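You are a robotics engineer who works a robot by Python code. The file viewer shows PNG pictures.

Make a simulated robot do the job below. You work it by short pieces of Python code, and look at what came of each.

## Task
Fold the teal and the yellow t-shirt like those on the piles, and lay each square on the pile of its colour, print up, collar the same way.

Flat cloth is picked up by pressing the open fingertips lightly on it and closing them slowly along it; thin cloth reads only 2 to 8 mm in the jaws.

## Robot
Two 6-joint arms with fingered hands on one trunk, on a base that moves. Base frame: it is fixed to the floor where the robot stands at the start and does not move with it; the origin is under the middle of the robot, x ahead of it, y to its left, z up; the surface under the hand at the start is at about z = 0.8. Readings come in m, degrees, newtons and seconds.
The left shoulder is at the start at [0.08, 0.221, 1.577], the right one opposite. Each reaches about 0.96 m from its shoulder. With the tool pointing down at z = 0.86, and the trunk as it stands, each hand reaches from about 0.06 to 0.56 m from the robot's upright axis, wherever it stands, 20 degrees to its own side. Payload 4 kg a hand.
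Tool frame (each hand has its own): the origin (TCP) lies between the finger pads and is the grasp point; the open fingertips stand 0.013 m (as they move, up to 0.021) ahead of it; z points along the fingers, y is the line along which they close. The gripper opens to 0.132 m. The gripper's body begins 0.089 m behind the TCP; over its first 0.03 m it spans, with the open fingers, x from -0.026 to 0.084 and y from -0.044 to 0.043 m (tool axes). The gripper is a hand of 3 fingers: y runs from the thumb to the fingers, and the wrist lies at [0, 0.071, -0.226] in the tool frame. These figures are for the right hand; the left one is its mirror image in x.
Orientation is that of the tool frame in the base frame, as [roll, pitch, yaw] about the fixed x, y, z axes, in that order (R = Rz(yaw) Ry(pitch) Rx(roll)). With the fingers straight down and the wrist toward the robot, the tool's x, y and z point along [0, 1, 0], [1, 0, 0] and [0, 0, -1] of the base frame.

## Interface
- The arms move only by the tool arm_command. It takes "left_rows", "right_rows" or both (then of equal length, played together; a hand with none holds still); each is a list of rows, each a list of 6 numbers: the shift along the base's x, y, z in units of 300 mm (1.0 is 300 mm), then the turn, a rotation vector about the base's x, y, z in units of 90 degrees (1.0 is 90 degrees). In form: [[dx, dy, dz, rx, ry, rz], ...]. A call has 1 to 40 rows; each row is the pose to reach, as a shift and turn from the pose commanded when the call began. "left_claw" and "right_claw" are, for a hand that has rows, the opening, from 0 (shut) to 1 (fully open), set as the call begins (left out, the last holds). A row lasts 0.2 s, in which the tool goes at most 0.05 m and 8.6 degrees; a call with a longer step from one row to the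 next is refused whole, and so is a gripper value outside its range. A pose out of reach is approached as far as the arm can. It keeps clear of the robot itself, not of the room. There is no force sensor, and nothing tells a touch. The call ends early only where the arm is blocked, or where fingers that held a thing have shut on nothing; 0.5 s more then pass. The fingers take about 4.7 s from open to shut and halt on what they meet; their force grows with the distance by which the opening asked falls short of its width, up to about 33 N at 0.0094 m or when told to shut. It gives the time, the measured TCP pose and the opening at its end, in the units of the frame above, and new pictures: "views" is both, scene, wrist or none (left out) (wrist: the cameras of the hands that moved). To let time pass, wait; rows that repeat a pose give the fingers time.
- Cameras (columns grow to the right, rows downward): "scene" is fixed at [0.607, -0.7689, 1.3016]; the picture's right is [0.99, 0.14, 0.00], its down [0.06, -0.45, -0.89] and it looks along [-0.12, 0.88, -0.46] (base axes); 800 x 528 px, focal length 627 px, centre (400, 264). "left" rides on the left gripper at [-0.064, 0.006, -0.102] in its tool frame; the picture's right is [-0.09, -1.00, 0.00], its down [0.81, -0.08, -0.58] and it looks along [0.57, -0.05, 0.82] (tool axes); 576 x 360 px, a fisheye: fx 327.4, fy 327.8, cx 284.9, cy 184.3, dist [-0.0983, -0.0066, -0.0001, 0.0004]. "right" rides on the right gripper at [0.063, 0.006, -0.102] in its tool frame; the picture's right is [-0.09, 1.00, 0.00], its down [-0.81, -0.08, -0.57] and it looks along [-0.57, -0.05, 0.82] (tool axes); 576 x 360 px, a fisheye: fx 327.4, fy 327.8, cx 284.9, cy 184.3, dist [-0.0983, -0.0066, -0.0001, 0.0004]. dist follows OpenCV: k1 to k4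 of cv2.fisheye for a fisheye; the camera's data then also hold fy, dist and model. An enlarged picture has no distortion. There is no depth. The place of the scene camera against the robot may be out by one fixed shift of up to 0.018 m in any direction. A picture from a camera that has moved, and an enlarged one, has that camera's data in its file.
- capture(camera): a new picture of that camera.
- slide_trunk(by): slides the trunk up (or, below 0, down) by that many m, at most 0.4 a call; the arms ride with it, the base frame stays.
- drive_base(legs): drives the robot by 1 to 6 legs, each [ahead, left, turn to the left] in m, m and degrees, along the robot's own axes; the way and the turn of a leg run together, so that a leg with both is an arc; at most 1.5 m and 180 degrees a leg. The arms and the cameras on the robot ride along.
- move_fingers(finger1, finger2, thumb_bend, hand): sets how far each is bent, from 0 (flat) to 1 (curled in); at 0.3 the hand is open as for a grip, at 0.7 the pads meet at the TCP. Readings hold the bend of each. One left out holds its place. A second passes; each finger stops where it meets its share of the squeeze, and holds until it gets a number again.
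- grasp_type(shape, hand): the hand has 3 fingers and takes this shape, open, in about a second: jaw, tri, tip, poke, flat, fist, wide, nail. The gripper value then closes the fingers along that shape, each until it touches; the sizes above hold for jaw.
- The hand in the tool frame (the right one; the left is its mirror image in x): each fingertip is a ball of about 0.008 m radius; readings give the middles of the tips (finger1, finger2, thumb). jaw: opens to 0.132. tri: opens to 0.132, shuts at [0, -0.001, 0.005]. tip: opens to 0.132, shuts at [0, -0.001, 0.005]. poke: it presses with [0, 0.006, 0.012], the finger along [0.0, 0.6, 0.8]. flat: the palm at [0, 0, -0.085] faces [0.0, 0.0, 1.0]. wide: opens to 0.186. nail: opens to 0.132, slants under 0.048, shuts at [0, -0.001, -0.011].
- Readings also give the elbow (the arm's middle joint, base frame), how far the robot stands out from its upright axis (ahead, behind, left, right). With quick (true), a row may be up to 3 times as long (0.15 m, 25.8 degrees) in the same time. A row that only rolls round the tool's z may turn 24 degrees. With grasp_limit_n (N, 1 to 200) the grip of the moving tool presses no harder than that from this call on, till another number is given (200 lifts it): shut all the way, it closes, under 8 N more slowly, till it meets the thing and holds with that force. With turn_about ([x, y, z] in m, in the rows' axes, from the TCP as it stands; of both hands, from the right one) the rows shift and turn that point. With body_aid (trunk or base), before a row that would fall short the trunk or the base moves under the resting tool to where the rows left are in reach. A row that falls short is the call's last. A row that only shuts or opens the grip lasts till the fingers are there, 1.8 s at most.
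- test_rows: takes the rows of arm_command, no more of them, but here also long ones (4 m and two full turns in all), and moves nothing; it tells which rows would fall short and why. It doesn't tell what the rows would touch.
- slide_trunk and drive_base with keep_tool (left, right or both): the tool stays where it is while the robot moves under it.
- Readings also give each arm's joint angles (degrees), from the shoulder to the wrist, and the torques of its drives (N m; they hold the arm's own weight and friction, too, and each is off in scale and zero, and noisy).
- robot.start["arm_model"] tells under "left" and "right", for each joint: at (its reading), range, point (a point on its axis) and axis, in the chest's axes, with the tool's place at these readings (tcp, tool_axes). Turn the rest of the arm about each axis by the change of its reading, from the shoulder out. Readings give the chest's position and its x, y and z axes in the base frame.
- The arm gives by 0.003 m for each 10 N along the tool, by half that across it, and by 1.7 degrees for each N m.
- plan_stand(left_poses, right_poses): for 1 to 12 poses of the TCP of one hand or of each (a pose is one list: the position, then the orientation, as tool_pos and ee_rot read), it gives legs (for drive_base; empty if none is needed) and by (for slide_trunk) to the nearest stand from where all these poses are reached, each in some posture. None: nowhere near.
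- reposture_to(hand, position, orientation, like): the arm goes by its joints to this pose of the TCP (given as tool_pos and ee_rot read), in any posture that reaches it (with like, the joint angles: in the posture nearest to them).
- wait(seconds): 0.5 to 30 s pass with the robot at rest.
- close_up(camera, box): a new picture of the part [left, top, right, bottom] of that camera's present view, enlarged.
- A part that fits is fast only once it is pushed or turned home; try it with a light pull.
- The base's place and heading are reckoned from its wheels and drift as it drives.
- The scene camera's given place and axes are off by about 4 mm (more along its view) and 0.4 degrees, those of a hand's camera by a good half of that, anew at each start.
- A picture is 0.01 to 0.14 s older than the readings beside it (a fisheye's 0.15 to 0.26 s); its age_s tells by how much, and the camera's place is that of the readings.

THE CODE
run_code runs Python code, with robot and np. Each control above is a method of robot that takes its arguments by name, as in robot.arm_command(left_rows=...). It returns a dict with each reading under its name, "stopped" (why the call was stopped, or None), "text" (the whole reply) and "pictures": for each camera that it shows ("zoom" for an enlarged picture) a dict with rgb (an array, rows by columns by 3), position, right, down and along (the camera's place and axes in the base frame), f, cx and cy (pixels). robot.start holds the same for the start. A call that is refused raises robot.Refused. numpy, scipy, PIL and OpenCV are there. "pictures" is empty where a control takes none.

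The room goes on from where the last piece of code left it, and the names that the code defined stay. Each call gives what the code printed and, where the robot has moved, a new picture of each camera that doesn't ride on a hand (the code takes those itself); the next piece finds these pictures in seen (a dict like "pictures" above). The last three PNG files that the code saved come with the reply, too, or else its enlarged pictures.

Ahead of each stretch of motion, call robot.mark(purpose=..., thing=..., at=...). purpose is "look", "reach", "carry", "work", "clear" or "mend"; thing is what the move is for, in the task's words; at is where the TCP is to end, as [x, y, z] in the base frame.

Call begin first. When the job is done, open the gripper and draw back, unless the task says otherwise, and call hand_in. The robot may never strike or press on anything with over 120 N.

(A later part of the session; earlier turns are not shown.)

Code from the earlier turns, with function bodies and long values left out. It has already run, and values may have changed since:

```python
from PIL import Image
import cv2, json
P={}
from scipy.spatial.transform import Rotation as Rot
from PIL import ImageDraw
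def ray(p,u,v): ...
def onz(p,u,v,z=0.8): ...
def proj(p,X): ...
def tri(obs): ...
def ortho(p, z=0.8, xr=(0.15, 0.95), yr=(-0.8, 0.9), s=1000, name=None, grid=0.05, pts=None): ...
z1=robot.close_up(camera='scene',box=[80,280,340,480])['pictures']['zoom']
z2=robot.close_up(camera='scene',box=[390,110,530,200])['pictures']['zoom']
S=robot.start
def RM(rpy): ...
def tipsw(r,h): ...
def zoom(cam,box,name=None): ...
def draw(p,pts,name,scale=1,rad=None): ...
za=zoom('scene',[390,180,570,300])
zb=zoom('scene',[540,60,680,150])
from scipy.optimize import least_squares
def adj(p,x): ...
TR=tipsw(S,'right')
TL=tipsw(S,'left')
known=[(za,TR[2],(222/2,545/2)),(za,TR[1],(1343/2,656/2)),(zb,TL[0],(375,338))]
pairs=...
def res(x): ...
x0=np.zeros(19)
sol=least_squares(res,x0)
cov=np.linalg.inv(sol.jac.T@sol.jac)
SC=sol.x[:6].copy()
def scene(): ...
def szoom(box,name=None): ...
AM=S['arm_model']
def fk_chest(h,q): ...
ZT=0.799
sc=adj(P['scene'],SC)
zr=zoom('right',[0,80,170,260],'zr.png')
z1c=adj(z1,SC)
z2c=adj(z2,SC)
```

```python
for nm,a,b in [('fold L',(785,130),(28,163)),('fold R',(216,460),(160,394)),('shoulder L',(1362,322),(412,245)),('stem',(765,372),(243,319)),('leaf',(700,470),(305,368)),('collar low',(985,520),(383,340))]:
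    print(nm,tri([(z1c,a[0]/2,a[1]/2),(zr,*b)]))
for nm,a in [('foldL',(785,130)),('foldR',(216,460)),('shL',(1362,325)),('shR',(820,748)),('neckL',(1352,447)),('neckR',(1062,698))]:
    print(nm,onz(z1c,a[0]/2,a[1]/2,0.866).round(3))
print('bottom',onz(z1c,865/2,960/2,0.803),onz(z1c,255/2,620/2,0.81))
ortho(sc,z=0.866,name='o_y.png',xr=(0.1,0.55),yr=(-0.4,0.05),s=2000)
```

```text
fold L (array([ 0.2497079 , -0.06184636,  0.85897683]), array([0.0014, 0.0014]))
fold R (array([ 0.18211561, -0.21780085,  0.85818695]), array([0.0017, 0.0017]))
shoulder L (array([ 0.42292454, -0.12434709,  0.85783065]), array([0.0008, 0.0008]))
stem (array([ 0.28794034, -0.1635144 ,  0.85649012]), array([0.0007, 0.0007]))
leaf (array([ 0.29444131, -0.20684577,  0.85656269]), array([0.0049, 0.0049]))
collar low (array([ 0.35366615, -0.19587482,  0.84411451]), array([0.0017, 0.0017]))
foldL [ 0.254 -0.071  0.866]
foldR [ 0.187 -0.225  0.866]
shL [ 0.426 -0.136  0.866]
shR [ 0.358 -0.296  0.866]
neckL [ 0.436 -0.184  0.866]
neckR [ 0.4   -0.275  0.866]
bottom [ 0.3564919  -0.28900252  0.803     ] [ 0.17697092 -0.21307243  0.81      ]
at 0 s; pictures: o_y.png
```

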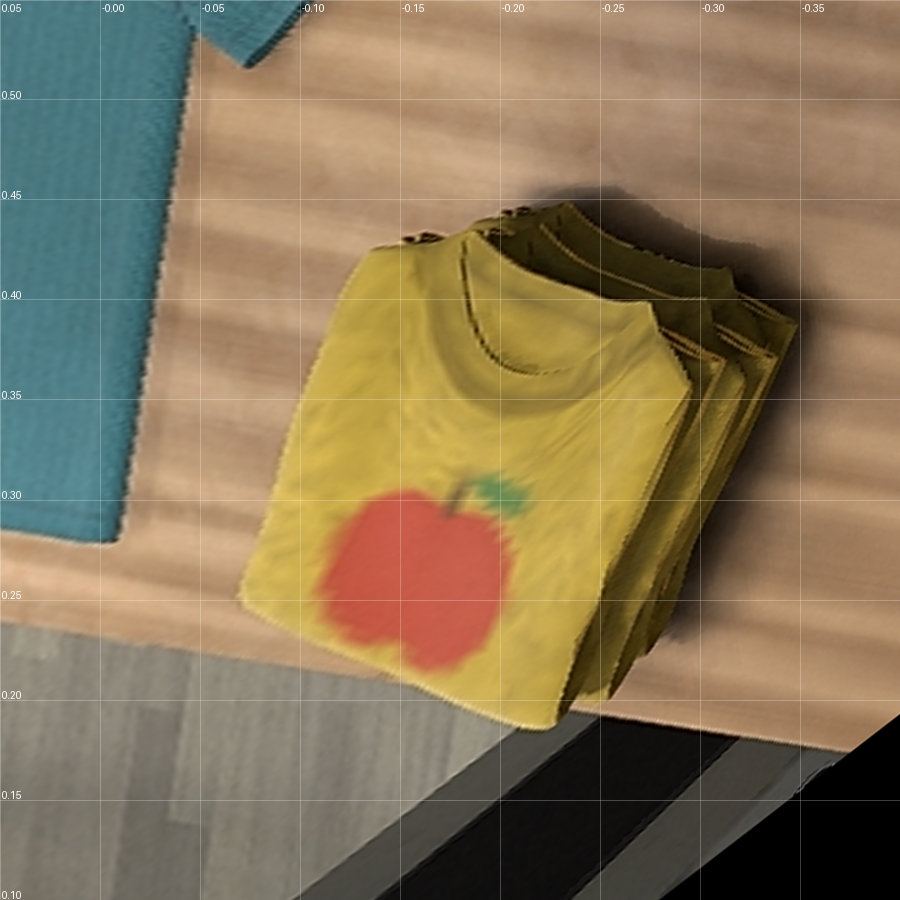

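```python
def rx(a): c,s=np.cos(a),np.sin(a); return np.array([[1,0,0],[0,c,-s],[0,s,c]])
def ry(a): c,s=np.cos(a),np.sin(a); return np.array([[c,0,s],[0,1,0],[-s,0,c]])
def rz(a): c,s=np.cos(a),np.sin(a); return np.array([[c,-s,0],[s,c,0],[0,0,1]])
rad=np.radians; deg=np.degrees
R0=np.array([[0,0.7637,0.6456],[1,0,0],[0,0.6456,-0.7637]]); U_,_,V_=np.linalg.svd(R0); R0=U_@V_
WR=np.array([0,0.0707,-0.2256])
UP=np.array([0.0394,-0.3749]); FO=np.array([-0.0367,-0.3422])
LIM=np.array([[-107,107],[-66,124],[2,147],[-164,164],[-115,115],[-172,172]])
def ik(h,p,R,stand):
    """stand=(x,y,heading deg,chest z) -> list of (q6, margin, shoulder, elbow, wrist)"""
    Rb=rz(rad(stand[2])); o=np.array([stand[0],stand[1],stand[3]])
    sg=1 if h=='left' else -1
    sh=np.array([0.081,0.221*sg,0]); W=Rb.T@(np.array(p)+R@WR-o)-sh; Rt=Rb.T@R
    out=[]
    for flip in (1,-1):
        yaw=np.arctan2(flip*W[1],flip*W[0]); r=flip*np.hypot(W[0],W[1]); z=W[2]
        L1=np.linalg.norm(UP); L2=np.linalg.norm(FO); D=np.hypot(r,z)
        c=(D*D-L1*L1-L2*L2)/(2*L1*L2)
        if abs(c)>1: continue
        e=np.arccos(c); a1=np.arctan2(UP[0],-UP[1]); a2=np.arctan2(FO[0],-FO[1])
        th=np.arctan2(r,-z)-np.arctan2(L2*np.sin(e),L1+L2*np.cos(e))
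        q2=th-a1; q4=e+a1-a2
        Rf=rz(yaw)@ry(-(q2+q4)); M=Rf.T@Rt@R0.T   # = rz(a) ry(-q6) rz(b)
        for s in (1,-1):
            b6=s*np.arccos(np.clip(M[2,2],-1,1))
            a=np.arctan2(s*M[1,2],s*M[0,2]); b=np.arctan2(s*M[2,1],-s*M[2,0])
            q=deg([yaw*sg,q2,q4,a*sg,-b6,b*sg])
            mg=np.minimum(q-LIM[:,0],LIM[:,1]-q).min()
            el=sh+rz(yaw)@np.array([L1*np.sin(th),0,-L1*np.cos(th)])
            out.append((q,mg,Rb@sh+o,Rb@el+o,np.array(p)+R@WR))
    return out
st0=(-0.0007,0.0003,0,1.5767)
for h in ['left','right']:
    print(S[h+'_joint angles'],[(s[0].round(1),round(s[1])) for s in ik(h,S[h+'_tool_pos'],RM(S[h+'_ee_rot']),st0)])
def Rdown(yaw,lean_dir=0,lean=0):
    """fingers down, tool y (thumb->fingers) along heading yaw; the hand's body leans toward heading lean_dir by lean"""
    y=np.array([np.cos(rad(yaw)),np.sin(rad(yaw)),0]); z=np.array([0,0,-1.]); R=np.stack([np.cross(y,z),y,z],1)
    ax=np.array([-np.sin(rad(lean_dir)),np.cos(rad(lean_dir)),0])
    return Rot.from_rotvec(ax*rad(lean)).as_matrix()@R
TH=-8.3
A=np.array([np.cos(rad(TH)),np.sin(rad(TH)),0]); Lf=np.array([-A[1],A[0],0]); Z=np.array([0,0,1.])
H0=np.array([0.2555,0.281,ZT])
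def T(a,l,z=0): return H0+a*A+l*Lf+z*Z
def best(h,p,R,st):
    s=[x for x in ik(h,p,R,st) if abs(x[0][0])<130]
    return s
for cz in (1.577,1.48):
  st=(*T(-0.25,0)[:2],TH,cz); print('cz',cz,st)
  for h,a,l0,l1 in [('right',0.37,-0.26,0.06),('left',0.03,-0.17,-0.03),('left',0.37,-0.26,0.06),('right',0.03,-0.17,-0.03)]:
    for yaw in (-90,90):
        for l,lean in((l0,0),(l1,40)):
            s=best(h,T(a,l,0.02),Rdown(TH+yaw,TH+90,lean),st)
            print(h,a,l,yaw,lean,[(x[0].round().astype(int).tolist(),round(x[1])) for x in s if x[0][4]<0])
```

```text
[0.0, 36.7, 0.0, 56.7, 0.0, -104.5, 0.0] [(array([   0. ,   37.4,   54.5,   -0. , -103.6,   -0. ]), 11), (array([  0. ,  37.4,  54.5, 180. , 103.6, 180. ]), -16), (array([-180. ,  -89.8,   54.5,  180. ,  -46.9,   -0. ]), -73), (array([-180. ,  -89.8,   54.5,   -0. ,   46.9,  180. ]), -73)]
[-11.6, 45.2, 0.0, 31.7, 8.4, -116.1, 12.8] [(array([ -11.6,   47.4,   26.8,    8.2, -113.6,   12.4]), 1), (array([ -11.6,   47.4,   26.8, -171.8,  113.6, -167.6]), -8), (array([ 168.4,  -73.4,   26.8, -172.5,  -86.4,    8.6]), -61), (array([ 168.4,  -73.4,   26.8,    7.5,   86.4, -171.4]), -61)]
cz 1.577 (np.float64(0.008118552732757633), np.float64(0.3170890502502433), -8.3, 1.577)
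right 0.37 -0.26 -90 0 []
right 0.37 0.06 -90 40 []
right 0.37 -0.26 90 0 []
right 0.37 0.06 90 40 []
left 0.03 -0.17 -90 0 []
left 0.03 -0.03 -90 40 [([-39, -13, 80, 0, -67, -51], 48)]
left 0.03 -0.17 90 0 [([-58, 5, 63, 34, -37, 126], 46), ([122, -65, 63, -34, -38, 2], -15)]
left 0.03 -0.03 90 40 [([-15, -10, 58, 92, -73, 49], 42)]
left 0.37 -0.26 -90 0 []
left 0.37 0.06 -90 40 []
left 0.37 -0.26 90 0 []
left 0.37 0.06 90 40 []
right 0.03 -0.17 -90 0 [([6, -21, 88, 41, -76, 70], 39)]
right 0.03 -0.03 -90 40 [([-55, 1, 67, 0, -67, 145], 27), ([125, -65, 67, -3, -2, -32], -18)]
right 0.03 -0.17 90 0 [([-31, -17, 85, -33, -92, -52], 23)]
right 0.03 -0.03 90 40 []
cz 1.48 (np.float64(0.008118552732757633), np.float64(0.3170890502502433), -8.3, 1.48)
right 0.37 -0.26 -90 0 [([12, 33, 39, 40, -83, 70], 32)]
right 0.37 0.06 -90 40 []
right 0.37 -0.26 90 0 [([-3, 30, 44, -41, -80, -77], 35)]
right 0.37 0.06 90 40 []
left 0.03 -0.17 -90 0 [([-67, 21, 58, -17, -116, -26], -1), ([113, -77, 58, 162, -58, -9], -11)]
left 0.03 -0.03 -90 40 [([-39, -18, 102, 0, -84, -51], 31)]
left 0.03 -0.17 90 0 [([-58, 0, 86, 25, -53, 139], 33), ([122, -82, 86, -29, -44, -3], -16)]
left 0.03 -0.03 90 40 [([-15, -20, 87, 86, -73, 69], 42)]
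left 0.37 -0.26 -90 0 []
left 0.37 0.06 -90 40 [([-7, 32, 39, 0, -71, -83], 37)]
left 0.37 -0.26 90 0 []
left 0.37 0.06 90 40 []
right 0.03 -0.17 -90 0 [([6, -27, 109, 40, -88, 81], 27)]
right 0.03 -0.03 -90 40 [([-55, -5, 90, 0, -85, 145], 27), ([125, -81, 90, -1, -9, -34], -18)]
right 0.03 -0.17 90 0 [([-31, -22, 106, -35, -105, -61], 10)]
right 0.03 -0.03 90 40 [([-63, 17, 46, -39, -135, -35], -20), ([117, -61, 46, 153, -94, -7], -10)]
at 0 s; pictures: none, as the robot has not moved
```

```python
def segd(p1,q1,p2,q2):
    d1=q1-p1; d2=q2-p2; r=p1-p2; a=d1@d1; e=d2@d2; f=d2@r; c=d1@r; b=d1@d2; den=a*e-b*b
    s=np.clip((b*f-c*e)/den,0,1) if den>1e-12 else 0
    t=(b*s+f)/e
    if t<0: t=0; s=np.clip(-c/a,0,1)
    elif t>1: t=1; s=np.clip((b-c)/a,0,1)
    return np.linalg.norm(p1+d1*s-p2-d2*t)
def caps(h,p,R,sol):
    q,mg,sh,el,wr=sol; p=np.array(p); sg=-1 if h=='left' else 1
    palm=p+R@np.array([0,0,-0.125])
    return [(sh,el,0.065),(el,wr,0.055),(wr,palm,0.055),(p+R@np.array([0,0,-0.07]),p,0.035),(palm,p+R@np.array([0.07*sg,0,-0.105]),0.025)]
def clear(c1,c2): return min(segd(a,b,c,d)-r-s for a,b,r in c1 for c,d,s in c2)
def pick(h,p,R,st,sign=-1):
    s=[x for x in ik(h,p,R,st)[:2] if x[0][4]*sign>0]
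    return s[0] if s else None
def evalpath(PL,PR,st,verbose=False):
    mg=1e9; cl=1e9; prev={}; jump=0
    for i in range(len(PL if PL is not None else PR)):
        c={}; qs={}
        for h,PP in (('left',PL),('right',PR)):
            if PP is None: continue
            s=pick(h,*PP[i],st)
            if s is None:
                if verbose: print(i,h,'unreachable')
                return -99,-1,999
            m=min(s[1],s[0][2]-12,abs(s[0][4])-8); mg=min(mg,m); c[h]=caps(h,*PP[i],s); qs[h]=s[0]
            if h in prev: jump=max(jump,np.abs(s[0]-prev[h]).max())
            prev[h]=s[0]
        k=clear(c['left'],c['right']) if len(c)==2 else 1
        cl=min(cl,k)
        if verbose: print(i,{h:q.round().astype(int).tolist() for h,q in qs.items()},round(k,3))
    return round(mg,1),round(cl,3),round(jump,1)
def sidepath(side,a,l0,yaw,n=6,lean1=35,fold=0.1,lean0=0):
    r=l0-fold; out=[]
    for t in np.linspace(0,1,n):
        th=np.pi*t
        out.append((T(a,side*(fold+r*np.cos(th)),0.018+0.8*r*np.sin(th)),Rdown(TH+yaw,TH-side*90,lean0+(lean1-lean0)*t)))
    return out
import itertools
resu=[]
for cz,back,lat,hd in itertools.product((1.32,1.4,1.46),(0.22,0.28),(0,),(0,)):
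    st=(*T(-back,lat)[:2],TH+hd,cz)
    for far in ('right','left'):
        for yf,yn in itertools.product((-90,90),(-90,90)):
            pf=sidepath(-1,0.375,0.26,yf); pn=sidepath(-1,0.03,0.17,yn)
            e=evalpath(pn,pf,st) if far=='right' else evalpath(pf,pn,st)
            if e[0]>-5: resu.append((cz,back,far,yf,yn,e))
for r in resu: print(r)
```

```text
(1.32, 0.22, 'right', -90, 90, (np.float64(-3.0), np.float64(-0.017), np.float64(22.6)))
(1.32, 0.22, 'left', 90, -90, (np.float64(1.3), np.float64(0.068), np.float64(31.7)))
(1.4, 0.22, 'right', -90, 90, (np.float64(7.0), np.float64(0.015), np.float64(40.6)))
at 0 s; pictures: none, as the robot has not moved
```

```python
def sidepath2(side,a,l0,yaw0,yaw1,lean1=30,n=6,fold=0.1,ldir=90):
    r=l0-fold; out=[]
    for t in np.linspace(0,1,n):
        th=np.pi*t
        out.append((T(a,side*(fold+r*np.cos(th)),0.018+0.8*r*np.sin(th)),Rdown(TH+yaw0+(yaw1-yaw0)*t,TH-side*ldir,lean1*t)))
    return out
resu=[]
for cz,back,lat,hd in itertools.product((1.3,1.36,1.42),(0.2,0.25),(-0.15,0,0.15),(-20,0,20)):
    st=(*T(-back,lat)[:2],TH+hd,cz)
    for far in ('right','left'):
        for yf,yn in itertools.product((-90,90),(-90,90)):
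            pf=sidepath2(-1,0.375,0.26,yf,yf); pn=sidepath2(-1,0.03,0.17,yn,yn)
            e=evalpath(pn,pf,st) if far=='right' else evalpath(pf,pn,st)
            if e[0]>3 and e[1]>0.03: resu.append((cz,back,lat,hd,far,yf,yn,tuple(float(x) for x in e)))
resu.sort(key=lambda r:-min(r[-1][0],r[-1][1]*250))
for r in resu[:30]: print(r)
print([r for r in resu if r[2]==0 and r[3]==0])
```

```text
(1.42, 0.25, 0, -20, 'left', 90, -90, (18.9, 0.057, 31.0))
(1.42, 0.2, 0, -20, 'left', 90, -90, (20.3, 0.05, 23.3))
(1.42, 0.2, -0.15, 20, 'right', -90, 90, (12.4, 0.073, 40.0))
(1.36, 0.2, 0, -20, 'left', 90, -90, (12.1, 0.043, 18.7))
(1.36, 0.25, 0, -20, 'left', 90, -90, (9.6, 0.049, 21.6))
(1.36, 0.25, -0.15, 20, 'right', -90, 90, (6.4, 0.053, 40.4))
(1.36, 0.2, 0, 0, 'left', 90, -90, (4.6, 0.08, 34.8))
(1.36, 0.2, -0.15, 20, 'right', -90, 90, (4.2, 0.048, 26.3))
[(1.36, 0.2, 0, 0, 'left', 90, -90, (4.6, 0.08, 34.8))]
at 0 s; pictures: none, as the robot has not moved
```

```python
for cz,back in ((1.36,0.2),(1.38,0.2),(1.36,0.18)):
    st=(*T(-back,0)[:2],TH,cz)
    print(cz,back,evalpath(sidepath2(-1,0.375,0.26,90,90),sidepath2(-1,0.03,0.17,-90,-90),st,True))
st=(*T(-0.2,0)[:2],TH,1.38)
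print(evalpath(sidepath2(-1,0.375,0.25,65,80),sidepath2(-1,0.03,0.17,-90,-90),st,True))
print(evalpath(sidepath2(-1,0.03,0.17,90,90),sidepath2(-1,0.375,0.25,-90,-90),st,True))
```

```text
0 {'left': [-40, 51, 25, 37, -55, 114], 'right': [8, -37, 134, 41, -100, 89]} 0.157
1 {'left': [-36, 39, 60, 38, -72, 123], 'right': [-7, -36, 140, 34, -98, 103]} 0.129
2 {'left': [-27, 30, 81, 45, -83, 123], 'right': [-27, -32, 142, 25, -96, 123]} 0.109
3 {'left': [-15, 23, 90, 55, -90, 118], 'right': [-44, -25, 138, 16, -98, 139]} 0.098
4 {'left': [-4, 18, 87, 64, -93, 105], 'right': [-54, -18, 130, 10, -99, 146]} 0.089
5 {'left': [2, 18, 72, 70, -91, 89], 'right': [-58, -14, 121, 5, -98, 150]} 0.08
1.36 0.2 (np.float64(4.6), np.float64(0.08), np.float64(34.8))
0 left unreachable
1.38 0.2 (-99, -1, 999)
0 {'left': [-41, 45, 38, 35, -59, 119], 'right': [9, -41, 136, 40, -99, 87]} 0.15
1 {'left': [-37, 36, 66, 37, -73, 125], 'right': [-8, -40, 142, 34, -95, 103]} 0.128
2 {'left': [-28, 28, 85, 44, -84, 125], 'right': [-31, -36, 144, 24, -93, 125]} 0.111
3 {'left': [-16, 20, 94, 55, -91, 119], 'right': [-48, -27, 140, 15, -96, 142]} 0.1
4 {'left': [-4, 15, 91, 64, -93, 107], 'right': [-58, -20, 131, 9, -98, 150]} 0.088
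5 {'left': [2, 14, 77, 70, -92, 91], 'right': [-62, -16, 122, 5, -97, 153]} 0.079
1.36 0.18 (np.float64(3.0), np.float64(0.079), np.float64(27.6))
0 left unreachable
(-99, -1, 999)
0 {'left': [-65, -4, 107, 17, -66, 153], 'right': [11, 19, 78, 40, -103, 86]} 0.003
1 {'left': [-62, -9, 115, 22, -66, 151], 'right': [5, 19, 90, 36, -109, 97]} -0.006
2 {'left': [-57, -16, 124, 29, -63, 144], 'right': [-6, 22, 95, 30, -111, 108]} 0.002
3 {'left': [-47, -25, 128, 41, -60, 131], 'right': [-19, 25, 89, 22, -106, 117]} 0.021
4 {'left': [-36, -31, 125, 57, -60, 112], 'right': [-29, 30, 74, 14, -96, 121]} 0.051
5 {'left': [-27, -33, 118, 70, -63, 95], 'right': [-33, 35, 52, 9, -82, 122]} 0.097
(np.float64(4.5), np.float64(-0.006), np.float64(21.5))
at 0 s; pictures: none, as the robot has not moved
```

```python
from scipy.interpolate import PchipInterpolator, CubicSpline
from scipy.spatial.transform import Slerp, RotationSpline
def fk(h,q,stand):
    sg=1 if h=='left' else -1; q=rad(q)
    Rb=rz(rad(stand[2])); o=np.array([stand[0],stand[1],stand[3]]); Ry_=rz(q[0]*sg)
    W=np.array([0.081,0.221*sg,0])+Ry_@(ry(-q[1])@np.array([UP[0],0,UP[1]])+ry(-q[1]-q[2])@np.array([FO[0],0,FO[1]]))
    R=Rb@Ry_@ry(-q[1]-q[2])@rz(q[3]*sg)@ry(-q[4])@rz(q[5]*sg)@R0
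    return Rb@W+o-R@WR,R
LAST=dict(S); CMD={}
def sync(r,hands=('left','right')):
    for h in hands: CMD[h]=(np.array(r[h+'_tool_pos']),RM(r[h+'_ee_rot']))
sync(S)
def stand(r=None):
    r=r or LAST; x,y,hd=r['robot x, y, heading']; return (x,y,hd,r['chest position'][2])
def ang(Ra,Rb): return deg(np.linalg.norm(Rot.from_matrix(Ra@Rb.T).as_rotvec()))
def spline(keys,ts=None):
    """keys: list of (p,R) -> function of s in 0..1"""
    n=len(keys); ts=np.linspace(0,1,n) if ts is None else np.array(ts,float)
    ps=np.array([k[0] for k in keys]); Rs=Rot.from_matrix(np.array([k[1] for k in keys]))
    fp=CubicSpline(ts,ps,bc_type='natural') if n>2 else (lambda s: ps[0]+(ps[1]-ps[0])*s)
    fr=RotationSpline(ts,Rs) if n>2 else Slerp(ts,Rs)
    return lambda s:(np.array(fp(s)),fr(float(np.clip(s,0,1))).as_matrix())
def sample(fs,v=0.035,w=7.0,nmin=1,ease=True):
    """fs: dict hand->function; evenly timed rows with a soft start and stop"""
    ss=np.linspace(0,1,201); D={h:[f(s) for s in ss] for h,f in fs.items()}
    c=np.max([[max(np.linalg.norm(d[i+1][0]-d[i][0])/v,ang(d[i+1][1],d[i][1])/w) for i in range(200)] for d in D.values()],0)+1e-9
    cum=np.r_[0,np.cumsum(c)]; n=max(int(np.ceil(cum[-1])),nmin)
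    wts=np.ones(n)
    if ease and n>=3: wts=np.r_[0.5,np.ones(n-1),0.5]
    u=np.cumsum(wts)/wts.sum()*cum[-1]; sv=np.interp(u,cum,ss)
    return {h:[f(s) for s in sv] for h,f in fs.items()}
def torows(h,poses):
    p0,Rr=CMD[h]
    return [[float(x) for x in np.r_[(p-p0)/0.3,Rot.from_matrix(R@Rr.T).as_rotvec()/(np.pi/2)]] for p,R in poses]
def brief(r):
    print('t',r['t'],'stopped',r['stopped'],'base',r['robot x, y, heading'],'chest z',r['chest position'][2])
    for h in ('left','right'):
        e=np.array(r[h+'_tool_pos'])-CMD[h][0]
        print(' ',h,r[h+'_tool_pos'],r[h+'_ee_rot'],'w',r[h+'_grip_width'],'err mm',(e*1000).round(1).tolist(),round(ang(RM(r[h+'_ee_rot']),CMD[h][1]),1),'q',r[h+'_joint angles'])
TIPLOG=[]
def play(paths,claw=None,show=True,**kw):
    global LAST
    n=len(next(iter(paths.values())))
    for i in range(0,n,40):
        a={h+'_rows':torows(h,p[i:i+40]) for h,p in paths.items()}
        if claw and i==0: a.update({h+'_claw':float(np.clip(c/0.132,0,1)) for h,c in claw.items()})
        r=robot.arm_command(**a,**kw); LAST=r
        for h,p in paths.items(): CMD[h]=p[i:i+40][-1]
        for h in ('left','right'): TIPLOG.append((h,r[h+'_grip_width'],r[h+'_fingertips']))
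        if r['stopped']:
            print('STOPPED',r['stopped']); print(r['text'][:600]); brief(r); sync(r,paths.keys()); raise RuntimeError('stopped')
    if show: brief(r)
    return r
def test(paths):
    a={h+'_rows':torows(h,p[:40]) for h,p in paths.items()}
    r=robot.test_rows(**a); print(r['text'][:900]); return r
def check(paths,st=None,verbose=False):
    return evalpath(paths.get('left'),paths.get('right'),st or stand(),verbose)
def jpath(h,goal,st=None,via=()):
    st=st or stand()
    qs=[pick(h,*k,st)[0] for k in [CMD[h],*via,goal]]
    f=PchipInterpolator(np.linspace(0,1,len(qs)),np.array(qs))
    return lambda s: fk(h,f(s),st)
def restand(pose,s_from,s_to):
    Ra=rz(rad(s_from[2])); Rb=rz(rad(s_to[2])); oa=np.array([s_from[0],s_from[1],s_from[3]]); ob=np.array([s_to[0],s_to[1],s_to[3]])
    return Rb@Ra.T@(pose[0]-oa)+ob, Rb@Ra.T@pose[1]
ST1=(*T(-0.21,0)[:2],TH,1.36)
preL=(T(0.375,-0.245,0.075),Rdown(TH+102)); preR=(T(0.045,-0.16,0.065),Rdown(TH-90))
gL=restand(preL,ST1,stand()); gR=restand(preR,ST1,stand())
pa=sample({'left':jpath('left',gL),'right':jpath('right',gR)},v=0.045,w=8)
print(len(pa['left']),check(pa,verbose=True))
print(np.array([p for p,R in pa['left']]).round(2)[::3]); print(np.array([p for p,R in pa['right']]).round(2)[::3])
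test(pa);
```

```text
0 {'left': [-1, 38, 54, 1, -102, 5], 'right': [-11, 44, 31, 9, -113, 16]} 0.137
1 {'left': [-4, 38, 54, 3, -99, 15], 'right': [-10, 39, 39, 12, -113, 22]} 0.135
2 {'left': [-7, 39, 54, 5, -96, 25], 'right': [-9, 33, 47, 14, -112, 28]} 0.141
3 {'left': [-10, 39, 53, 7, -93, 34], 'right': [-8, 27, 55, 17, -112, 34]} 0.144
4 {'left': [-13, 39, 53, 9, -90, 44], 'right': [-7, 22, 63, 19, -111, 41]} 0.141
5 {'left': [-15, 40, 53, 11, -88, 53], 'right': [-6, 16, 71, 22, -110, 47]} 0.136
6 {'left': [-18, 40, 53, 13, -85, 63], 'right': [-5, 11, 79, 24, -110, 53]} 0.133
7 {'left': [-21, 41, 52, 14, -82, 72], 'right': [-4, 6, 86, 26, -109, 59]} 0.135
8 {'left': [-23, 41, 52, 16, -79, 81], 'right': [-3, 0, 94, 28, -109, 64]} 0.139
9 {'left': [-26, 41, 52, 18, -77, 90], 'right': [-2, -5, 101, 31, -108, 70]} 0.144
10 {'left': [-28, 42, 51, 20, -74, 98], 'right': [-1, -10, 109, 33, -108, 76]} 0.143
11 {'left': [-31, 42, 51, 21, -72, 107], 'right': [0, -15, 116, 35, -107, 81]} 0.139
12 {'left': [-33, 43, 51, 23, -69, 115], 'right': [1, -20, 123, 37, -107, 86]} 0.133
13 {'left': [-36, 43, 51, 25, -67, 123], 'right': [2, -25, 129, 39, -106, 92]} 0.126
14 {'left': [-38, 43, 50, 26, -64, 131], 'right': [3, -29, 136, 41, -106, 97]} 0.117
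15 {'left': [-39, 43, 50, 27, -63, 135], 'right': [3, -32, 139, 42, -106, 99]} 0.112
16 (np.float64(1.7), np.float64(0.112), np.float64(9.9))
[[ 0.74  0.21  1.05]
 [ 0.76  0.13  1.06]
 [ 0.74  0.04  1.07]
 [ 0.71 -0.06  1.08]
 [ 0.65 -0.16  1.08]
 [ 0.58 -0.24  1.09]]
[[ 0.62 -0.1   0.99]
 [ 0.58 -0.14  0.95]
 [ 0.51 -0.16  0.94]
 [ 0.42 -0.17  0.97]
 [ 0.33 -0.17  1.02]
 [ 0.25 -0.16  1.08]]
every row is in reach
left fingertips at the last pose, as now bent (base frame): [[0.579, -0.17, 1.087], [0.556, -0.175, 1.087], [0.598, -0.318, 1.088]]
right fingertips at the last pose, as now bent (base frame): [[0.264, -0.234, 1.077], [0.24, -0.234, 1.077], [0.252, -0.085, 1.078]]
at 0 s; pictures: scene
```

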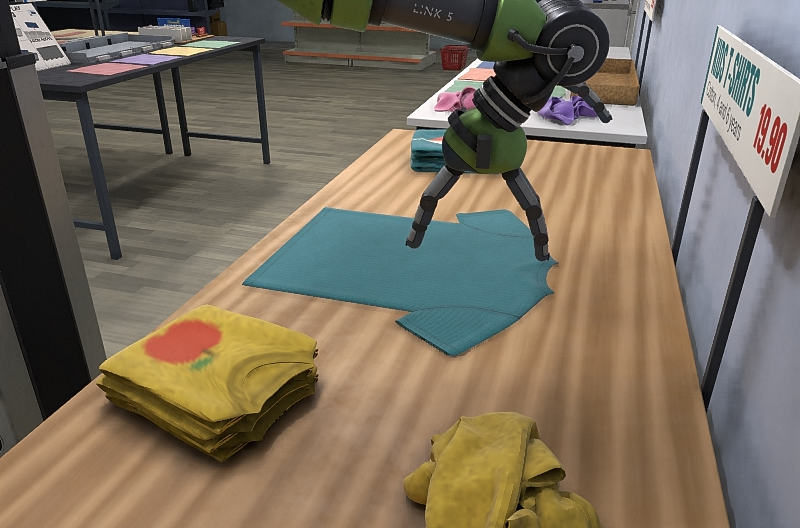

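```python
pa=sample({'left':spline([CMD['left'],gL]),'right':spline([CMD['right'],gR])},v=0.04,w=7.5)
print(len(pa['left']),check(pa))
t=test(pa)
assert 'every row is in reach' in t['text']
robot.mark(purpose='reach',thing='teal t-shirt',at=[float(x) for x in preL[0]])
play(pa,claw={'left':0.032,'right':0.032})
print(LAST['left_fingertips'],LAST['right_fingertips'])
def leg_to(x,y,hd):
    s=stand(); d=rz(-rad(s[2]))@np.array([x-s[0],y-s[1],0]); th=rad(hd-s[2])
    if abs(th)>1e-4:
        V=np.array([[np.sin(th)/th,-(1-np.cos(th))/th],[(1-np.cos(th))/th,np.sin(th)/th]]); d=np.linalg.solve(V,d[:2])
    return [float(d[0]),float(d[1]),float(deg(th))]
def drive(x,y,hd,**kw):
    global LAST
    l=leg_to(x,y,hd); r=robot.drive_base(legs=[l],**kw); LAST=r; sync(r); print('leg',np.round(l,3)); brief(r); return r
def trunk(by,**kw):
    global LAST
    r=robot.slide_trunk(by=float(by),**kw); LAST=r; sync(r); brief(r); return r
r=drive(*ST1[:3]); print(ST1, r['stands out'])
```

```text
15 (np.float64(-14.5), np.float64(0.074), np.float64(15.0))
left hand would fall short: row 7, 8, 9, 10, 11, 12, 13, 14, 15 (row 7: the arm would meet the other arm; short by 0.009 m and 2.0 degrees; the last pose is in reach with the trunk moved by -0.1 m; with body_aid the robot looks for a place from which the rows are in reach)
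right hand would fall short: row 1, 2, 3, 4, 5, 6, 7, 8, 9, 10, 11, 12, 13, 14, 15 (row 1: joint 5 at its end (1 is at the shoulder); short by 0.013 m and 3.0 degrees; another posture of the arm reaches the last pose; with body_aid the robot looks for a place from which the rows are in reach)
left fingertips at the last pose, as now bent (base frame): [[0.579, -0.17, 1.087], [0.556, -0.175, 1.087], [0.598, -0.318, 1.088]]
right fingertips at the last pose, as now bent (base frame): [[0.264, -0.234, 1.077], [0.24, -0.234, 1.077], [0.252, -0.085, 1.078]]
Traceback (most recent call last):
  File "code12", line 5, in <module>
    assert 'every row is in reach' in t['text']
           ^^^^^^^^^^^^^^^^^^^^^^^^^^^^^^^^^^^^
AssertionError
at 0 s; pictures: scene
```

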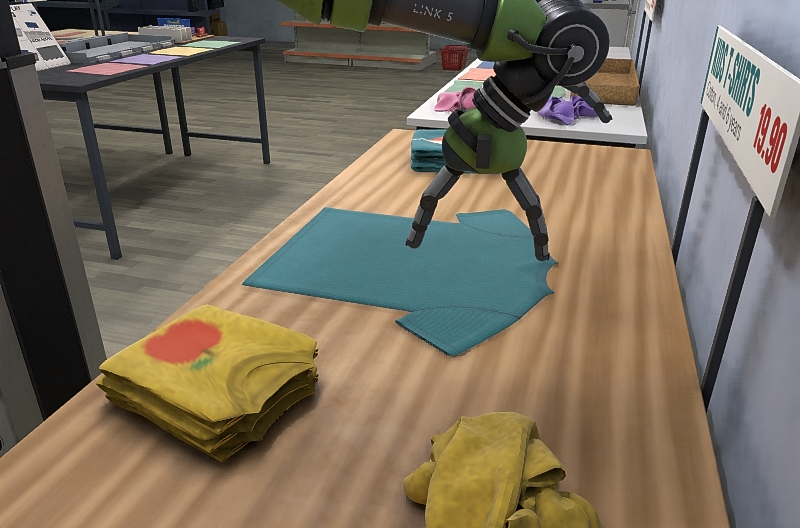

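```python
def leg_to(x,y,hd):
    s=stand(); d=rz(-rad(s[2]))@np.array([x-s[0],y-s[1],0]); th=rad(hd-s[2])
    if abs(th)>1e-4:
        V=np.array([[np.sin(th)/th,-(1-np.cos(th))/th],[(1-np.cos(th))/th,np.sin(th)/th]]); d=np.linalg.solve(V,d[:2])
    return [float(d[0]),float(d[1]),float(deg(th))]
def drive(x,y,hd,**kw):
    global LAST
    l=leg_to(x,y,hd); r=robot.drive_base(legs=[l],**kw); LAST=r; sync(r); print('leg',np.round(l,3)); brief(r); return r
def trunk(by,**kw):
    global LAST
    r=robot.slide_trunk(by=float(by),**kw); LAST=r; sync(r); brief(r); return r
def ok(paths):
    a={h+'_rows':torows(h,p[:40]) for h,p in paths.items()}
    t=robot.test_rows(**a)['text']
    if 'every row is in reach' not in t: print(t[:1200]); return False
    return True
def mark(purpose,thing,at): robot.mark(purpose=purpose,thing=thing,at=[round(float(x),3) for x in at])
pa=sample({'left':jpath('left',gL),'right':jpath('right',gR)},v=0.045,w=8)
assert ok(pa)
mark('reach','teal t-shirt',preL[0])
play(pa,claw={'left':0.032,'right':0.032})
print(LAST['left_fingertips'],LAST['right_fingertips'])
r=drive(*ST1[:3]); print(ST1, r['stands out'])
```

```text
t 4.5 stopped None base [-0.0007, 0.0003, -0.0] chest z 1.5767
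  left [0.5842, -0.2462, 1.091] [179.7, 0.0, -168.2] w 0.0312 err mm [-0.1, -1.5, 0.3] 0.4 q [-39.2, 43.4, 0.0, 50.9, 26.6, -64.0, 135.7]
  right [0.2514, -0.1609, 1.0821] [180.0, -0.1, 0.0] w 0.0323 err mm [-2.9, -1.2, 1.4] 0.1 q [3.2, -32.2, 0.0, 140.2, 41.8, -105.5, 99.2]
[[-0.0118, 0.0244, 0.0051], [0.0126, 0.0246, 0.0055], [-0.0002, -0.0252, 0.0047]] [[0.0122, 0.0228, 0.005], [-0.0122, 0.0227, 0.0052], [-0.0002, -0.0255, 0.0031]]
leg [ 0.026  0.314 -8.3  ]
t 7.6 stopped None base [0.0479, 0.3077, -7.9] chest z 1.5767
  left [0.593, -0.0126, 1.0909] [179.7, 0.0, -175.8] w 0.0312 err mm [0.0, 0.0, 0.0] 0.0 q [-39.2, 43.4, 0.0, 50.8, 26.6, -63.9, 135.7]
  right [0.2748, 0.1169, 1.082] [-179.9, -0.1, -7.7] w 0.0323 err mm [0.0, 0.0, 0.0] 0.0 q [3.1, -32.2, 0.0, 140.1, 41.8, -105.4, 99.3]
(np.float64(0.047699584295516434), np.float64(0.3113148022102044), -8.3, 1.36) [0.67, 0.29, 0.32, 0.31]
at 8 s; pictures: scene
```

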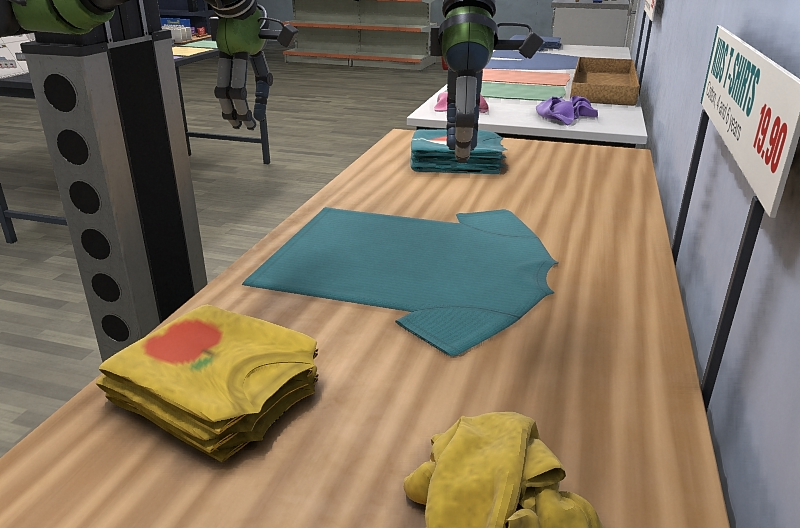

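```python
def cap(c):
    p=robot.capture(camera=c)['pictures'][c]
    return adj(p,SC) if c=='scene' else p
def save(p,name,s=2):
    Image.fromarray(p['rgb']).resize((int(p['rgb'].shape[1]*s),int(p['rgb'].shape[0]*s)),Image.LANCZOS).save(name)
pl1=cap('left'); pr1=cap('right')
shirt=[(0.229,0.101,0.802),(0.282,0.461,0.802),(0.596,-0.051,0.802),(0.502,0.026,0.802),(0.524,0.058,0.802)]
draw(pl1,shirt,'l.png',2); draw(pr1,shirt,'r.png',2)
zt=szoom([400,115,520,195]); save(zt,'zt.png',1.5)
```

```text
at 8 s; pictures: l.png, r.png, zt.png
```

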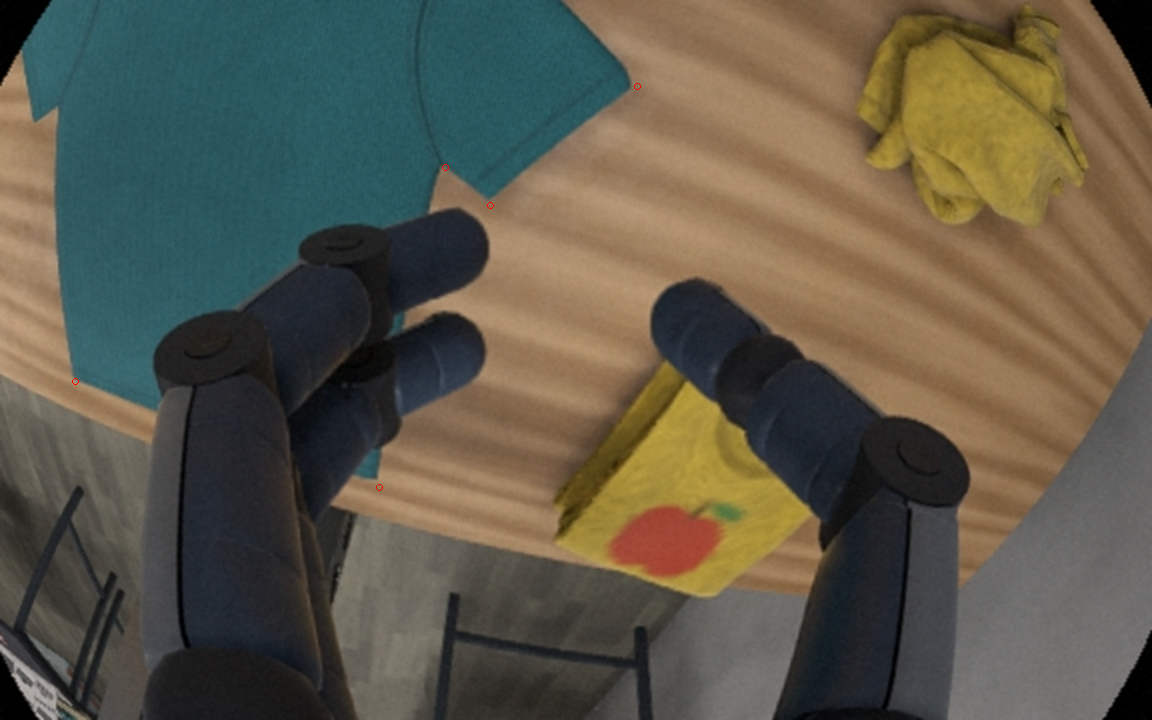

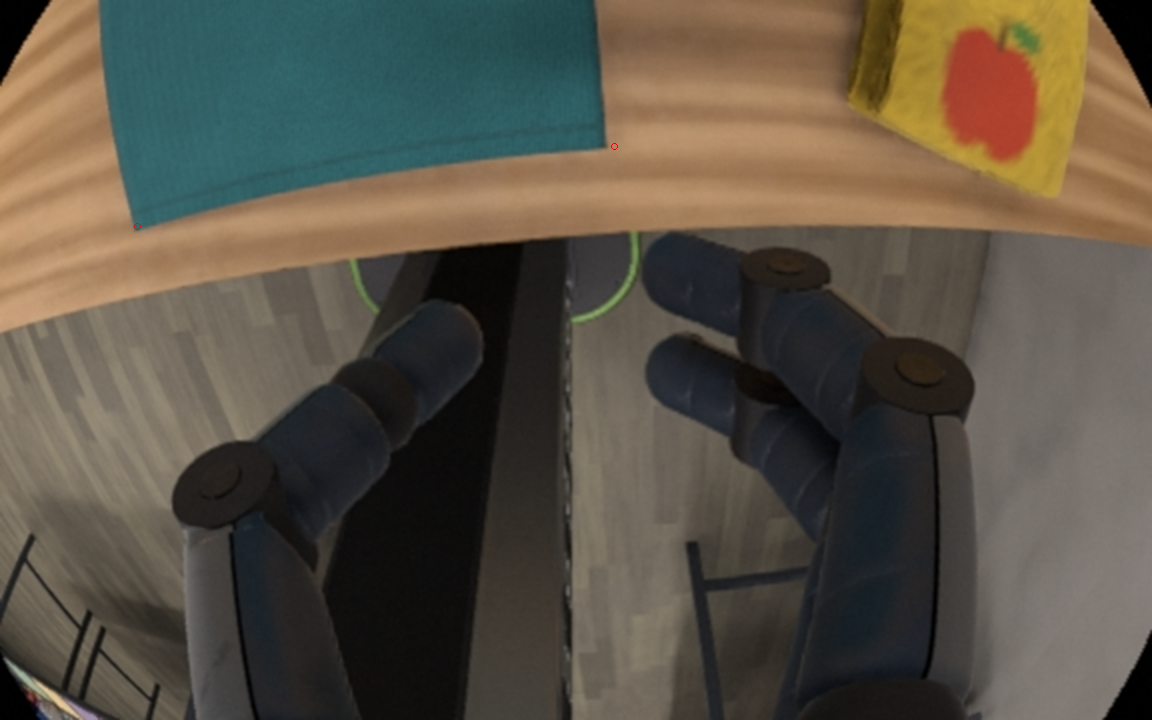

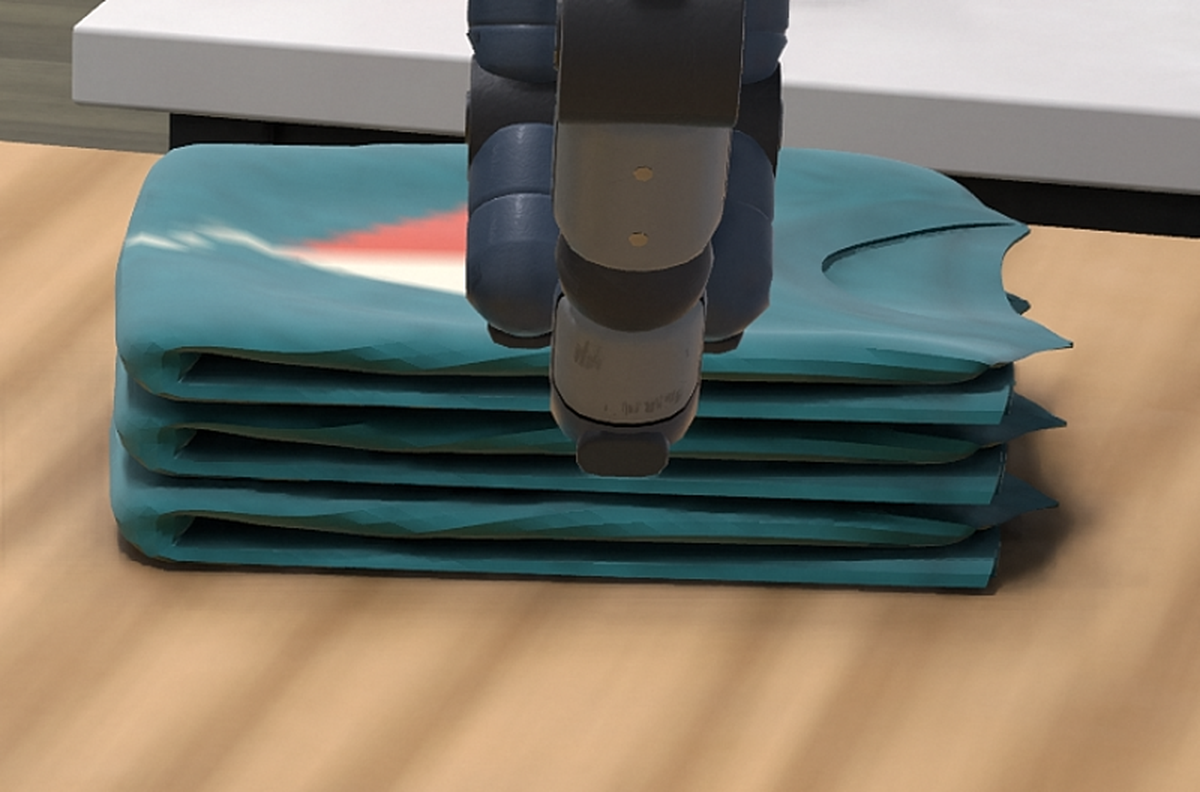

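```python
trunk(-0.217)
pl2=cap('left'); pr2=cap('right')
draw(pl2,shirt,'l.png',2); draw(pr2,shirt,'r.png',2)
```

```text
t 10.8 stopped None base [0.0479, 0.3076, -7.9] chest z 1.3602
  left [0.5926, -0.0113, 0.8751] [179.7, 0.0, -175.8] w 0.0312 err mm [0.0, 0.0, 0.0] 0.0 q [-39.2, 43.4, 0.0, 51.1, 26.6, -64.1, 135.7]
  right [0.2748, 0.1178, 0.8659] [-179.9, -0.1, -7.7] w 0.0323 err mm [0.0, 0.0, 0.0] 0.0 q [3.1, -32.2, 0.0, 140.1, 41.8, -105.5, 99.4]
at 11 s; pictures: scene, l.png, r.png
```

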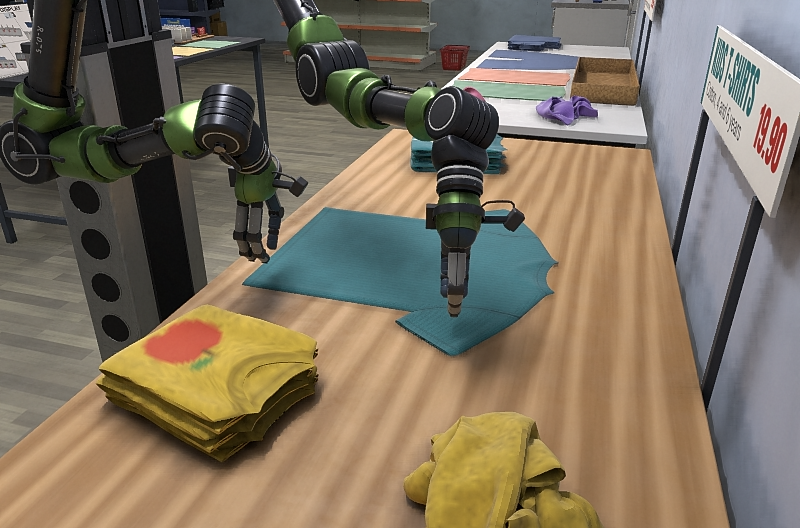

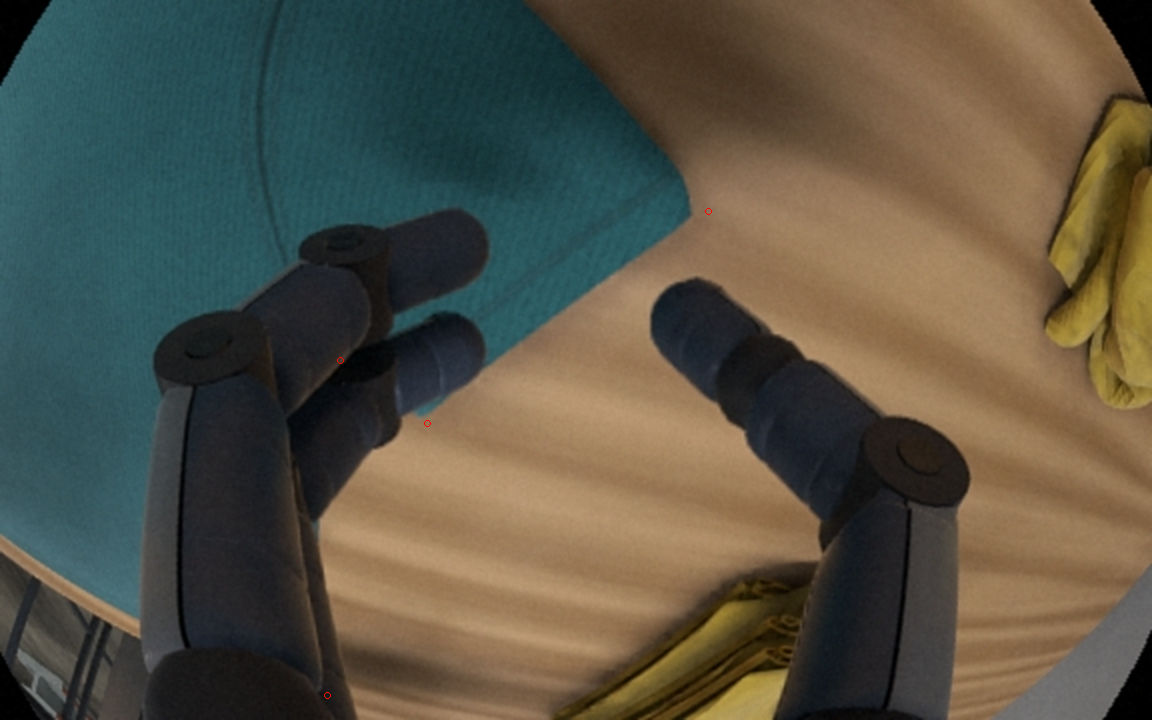

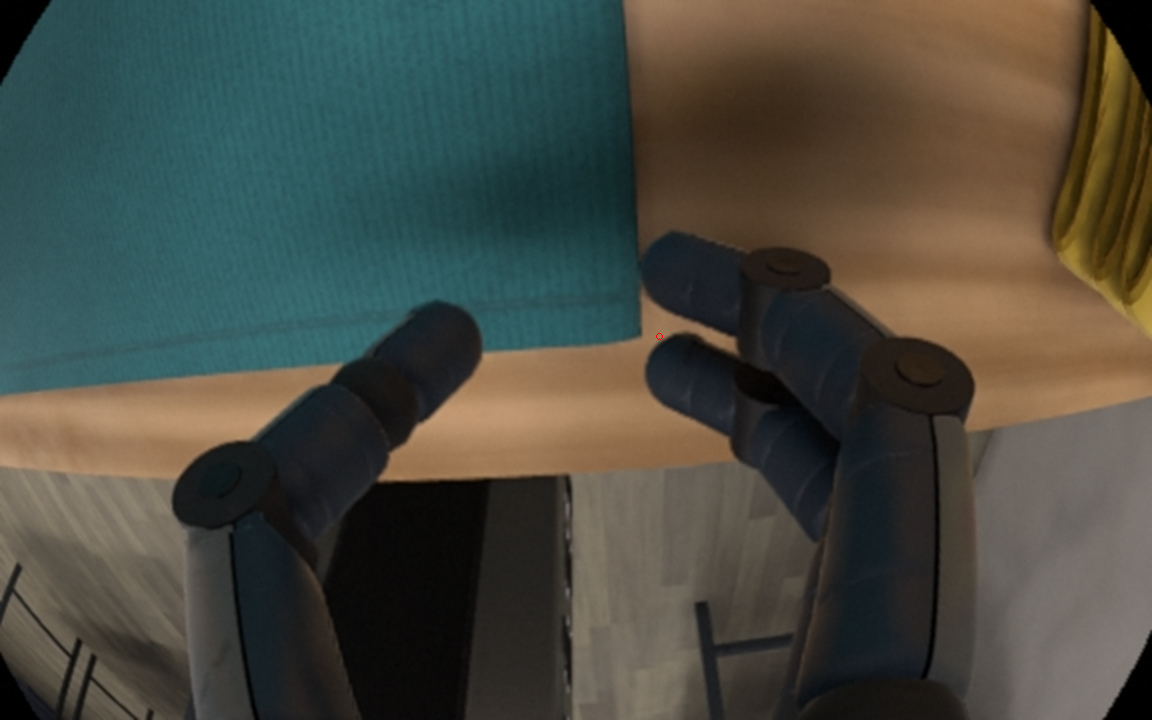

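```python
h2=lambda u,v:(u/2-.25,v/2-.25)
print(tri([(pl1,*h2(630,89)),(pl2,*h2(691,214))]))
print(tri([(pl1,*h2(488,199)),(pl2,*h2(420,417))]))
print(tri([(pr1,*h2(606,148)),(pr2,*h2(641,338))]))
def sweep(pa_,pb_,xr,yr,zs):
    out=[]
    for z in zs:
        a=cv2.cvtColor(ortho(pa_,z,xr,yr,1000),cv2.COLOR_RGB2GRAY).astype(np.float32); b=cv2.cvtColor(ortho(pb_,z,xr,yr,1000),cv2.COLOR_RGB2GRAY).astype(np.float32)
        a=cv2.GaussianBlur(a,(0,0),1.5)-cv2.GaussianBlur(a,(0,0),8); b=cv2.GaussianBlur(b,(0,0),1.5)-cv2.GaussianBlur(b,(0,0),8)
        out.append(np.corrcoef(a.ravel(),b.ravel())[0,1])
    i=int(np.argmax(out)); return round(float(zs[i]),4),round(out[i],3)
zs=np.arange(0.785,0.815,0.0005)
print(sweep(pl1,pl2,(0.58,0.68),(-0.17,-0.08),zs), sweep(pr1,pr2,(0.27,0.37),(-0.02,0.07),zs), sweep(pl1,pr2,(0.30,0.37),(0.0,0.08),zs))
def toT(p): d=np.array(p)-H0; return np.round([d@A,d@Lf,d[2]],4)
print('sleeve tip',toT(onz(pl2,*h2(691,214),0.802)),'hem',toT(onz(pr2,*h2(641,338),0.802)),'hem L',toT(onz(pr1,*h2(138,230),0.802)))
s2=cap('scene')
za=szoom([400,270,510,345]); draw(za,tipsw(LAST,'left'),'za.png',1,0.008)
zb=szoom([205,215,315,290]); draw(zb,tipsw(LAST,'right'),'zb.png',1,0.008)
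print(LAST['left_fingertips'],LAST['right_fingertips'],LAST['left_joint torques'],LAST['right_joint torques'])
```

```text
(array([ 0.59221521, -0.04753646,  0.79659054]), array([0.0002, 0.0002]))
(array([0.50775837, 0.02785766, 0.80604027]), array([0.0002, 0.0002]))
(array([0.22828266, 0.10636111, 0.79979668]), array([0.0002, 0.0002]))
(0.8145, np.float64(0.229)) (0.8145, np.float64(-0.194)) (0.7995, np.float64(0.135))
sleeve tip [ 0.3822 -0.2747  0.003 ] hem [-0.0003 -0.1763  0.003 ] hem L [-0.0025  0.1821  0.003 ]
[[-0.0118, 0.0244, 0.0051], [0.0126, 0.0246, 0.0055], [-0.0002, -0.0252, 0.0047]] [[0.0122, 0.0228, 0.005], [-0.0122, 0.0227, 0.0052], [-0.0002, -0.0255, 0.0031]] [-1.4, 19.41, 1.28, 8.18, 0.42, 0.43, -0.37] [-0.02, 0.88, 1.72, 3.31, 0.35, -0.32, 0.05]
at 11 s; pictures: za.png, zb.png
```

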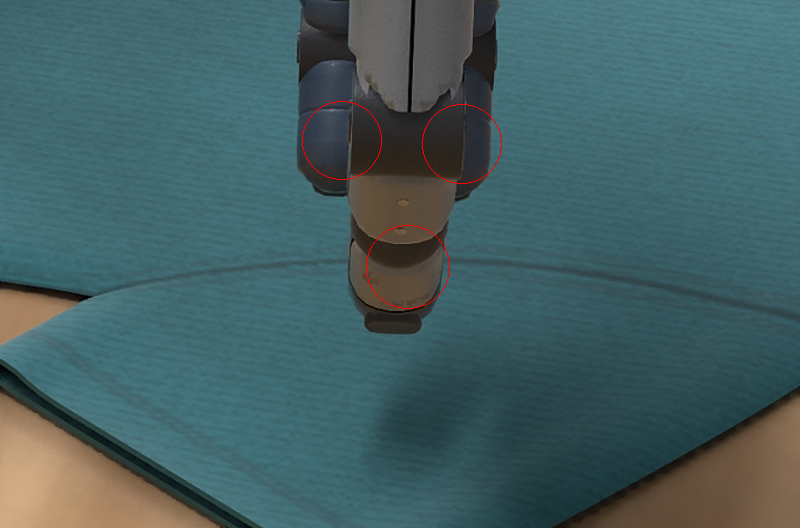

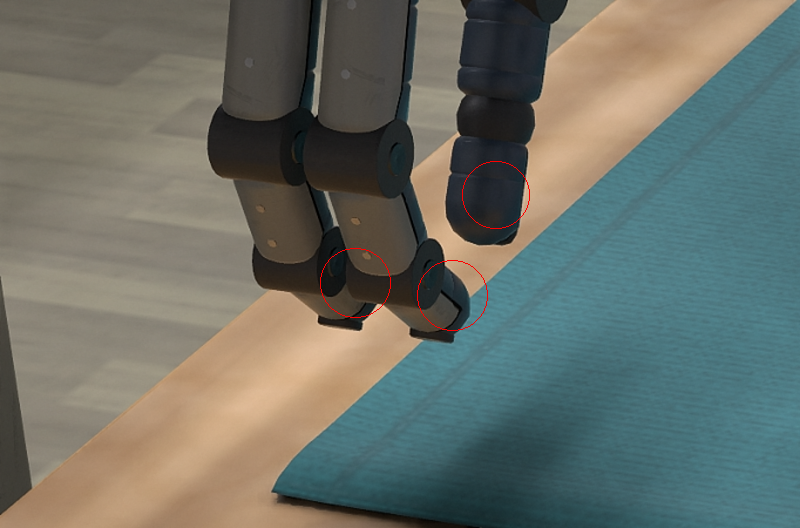

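```python
H0=H0+0.003*Lf; H0[2]=0.80; ZT=0.80
gl=(T(0.375,-0.241,0.0145),Rdown(TH+102)); gr=(T(0.032,-0.152,0.0145),Rdown(TH-90))
def go(goals,v=0.035,w=7,claw=None,nmin=1,via=None,show=True,hold=0,**kw):
    fs={h:spline([CMD[h],*((via or {}).get(h,[])),g]) for h,g in goals.items()}
    pa=sample(fs,v,w,nmin)
    for h in pa: pa[h]+= [pa[h][-1]]*hold
    assert ok(pa)
    return play(pa,claw,show,**kw)
mark('reach','teal t-shirt right sleeve and hem corner',gl[0])
go({'left':gl,'right':gr},v=0.015)
def fing():
    for h in ('left','right'): print(h,LAST[h+'_grip_width'],LAST[h+'_fingertips'],LAST[h+'_joint torques'])
fing()
def zat(X,half,name=None,s=1):
    u,v=proj(adj(P['scene'],SC),X); hw=half; hh=half*0.66
    u=np.clip(u,hw,800-hw); v=np.clip(v,hh,528-hh)
    z=szoom([u-hw,v-hh,u+hw,v+hh])
    if name: save(z,name,s)
    return z
zat(gl[0],60,'za.png'); zat(gr[0],60,'zb.png');
```

```text
t 12.6 stopped None base [0.0479, 0.3076, -7.9] chest z 1.3604
  left [0.5925, -0.0092, 0.8159] [-179.9, 0.0, -176.4] w 0.0312 err mm [0.3, -0.6, 1.4] 0.1 q [-38.9, 45.3, 0.0, 37.4, 30.7, -53.9, 128.2]
  right [0.2652, 0.129, 0.8153] [-179.9, 0.0, -8.2] w 0.0323 err mm [-0.5, 0.1, 0.8] 0.1 q [0.0, -35.2, 0.0, 133.1, 40.3, -95.6, 95.4]
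left 0.0312 [[-0.0118, 0.0244, 0.0051], [0.0126, 0.0246, 0.0055], [-0.0002, -0.0252, 0.0047]] [-1.73, 17.95, 1.87, 6.83, 0.28, 0.5, -0.44]
right 0.0323 [[0.0122, 0.0228, 0.005], [-0.0122, 0.0227, 0.0052], [-0.0002, -0.0255, 0.0031]] [-1.31, 0.36, 0.87, 1.64, 0.38, -0.76, 0.08]
at 13 s; pictures: scene, za.png, zb.png
```

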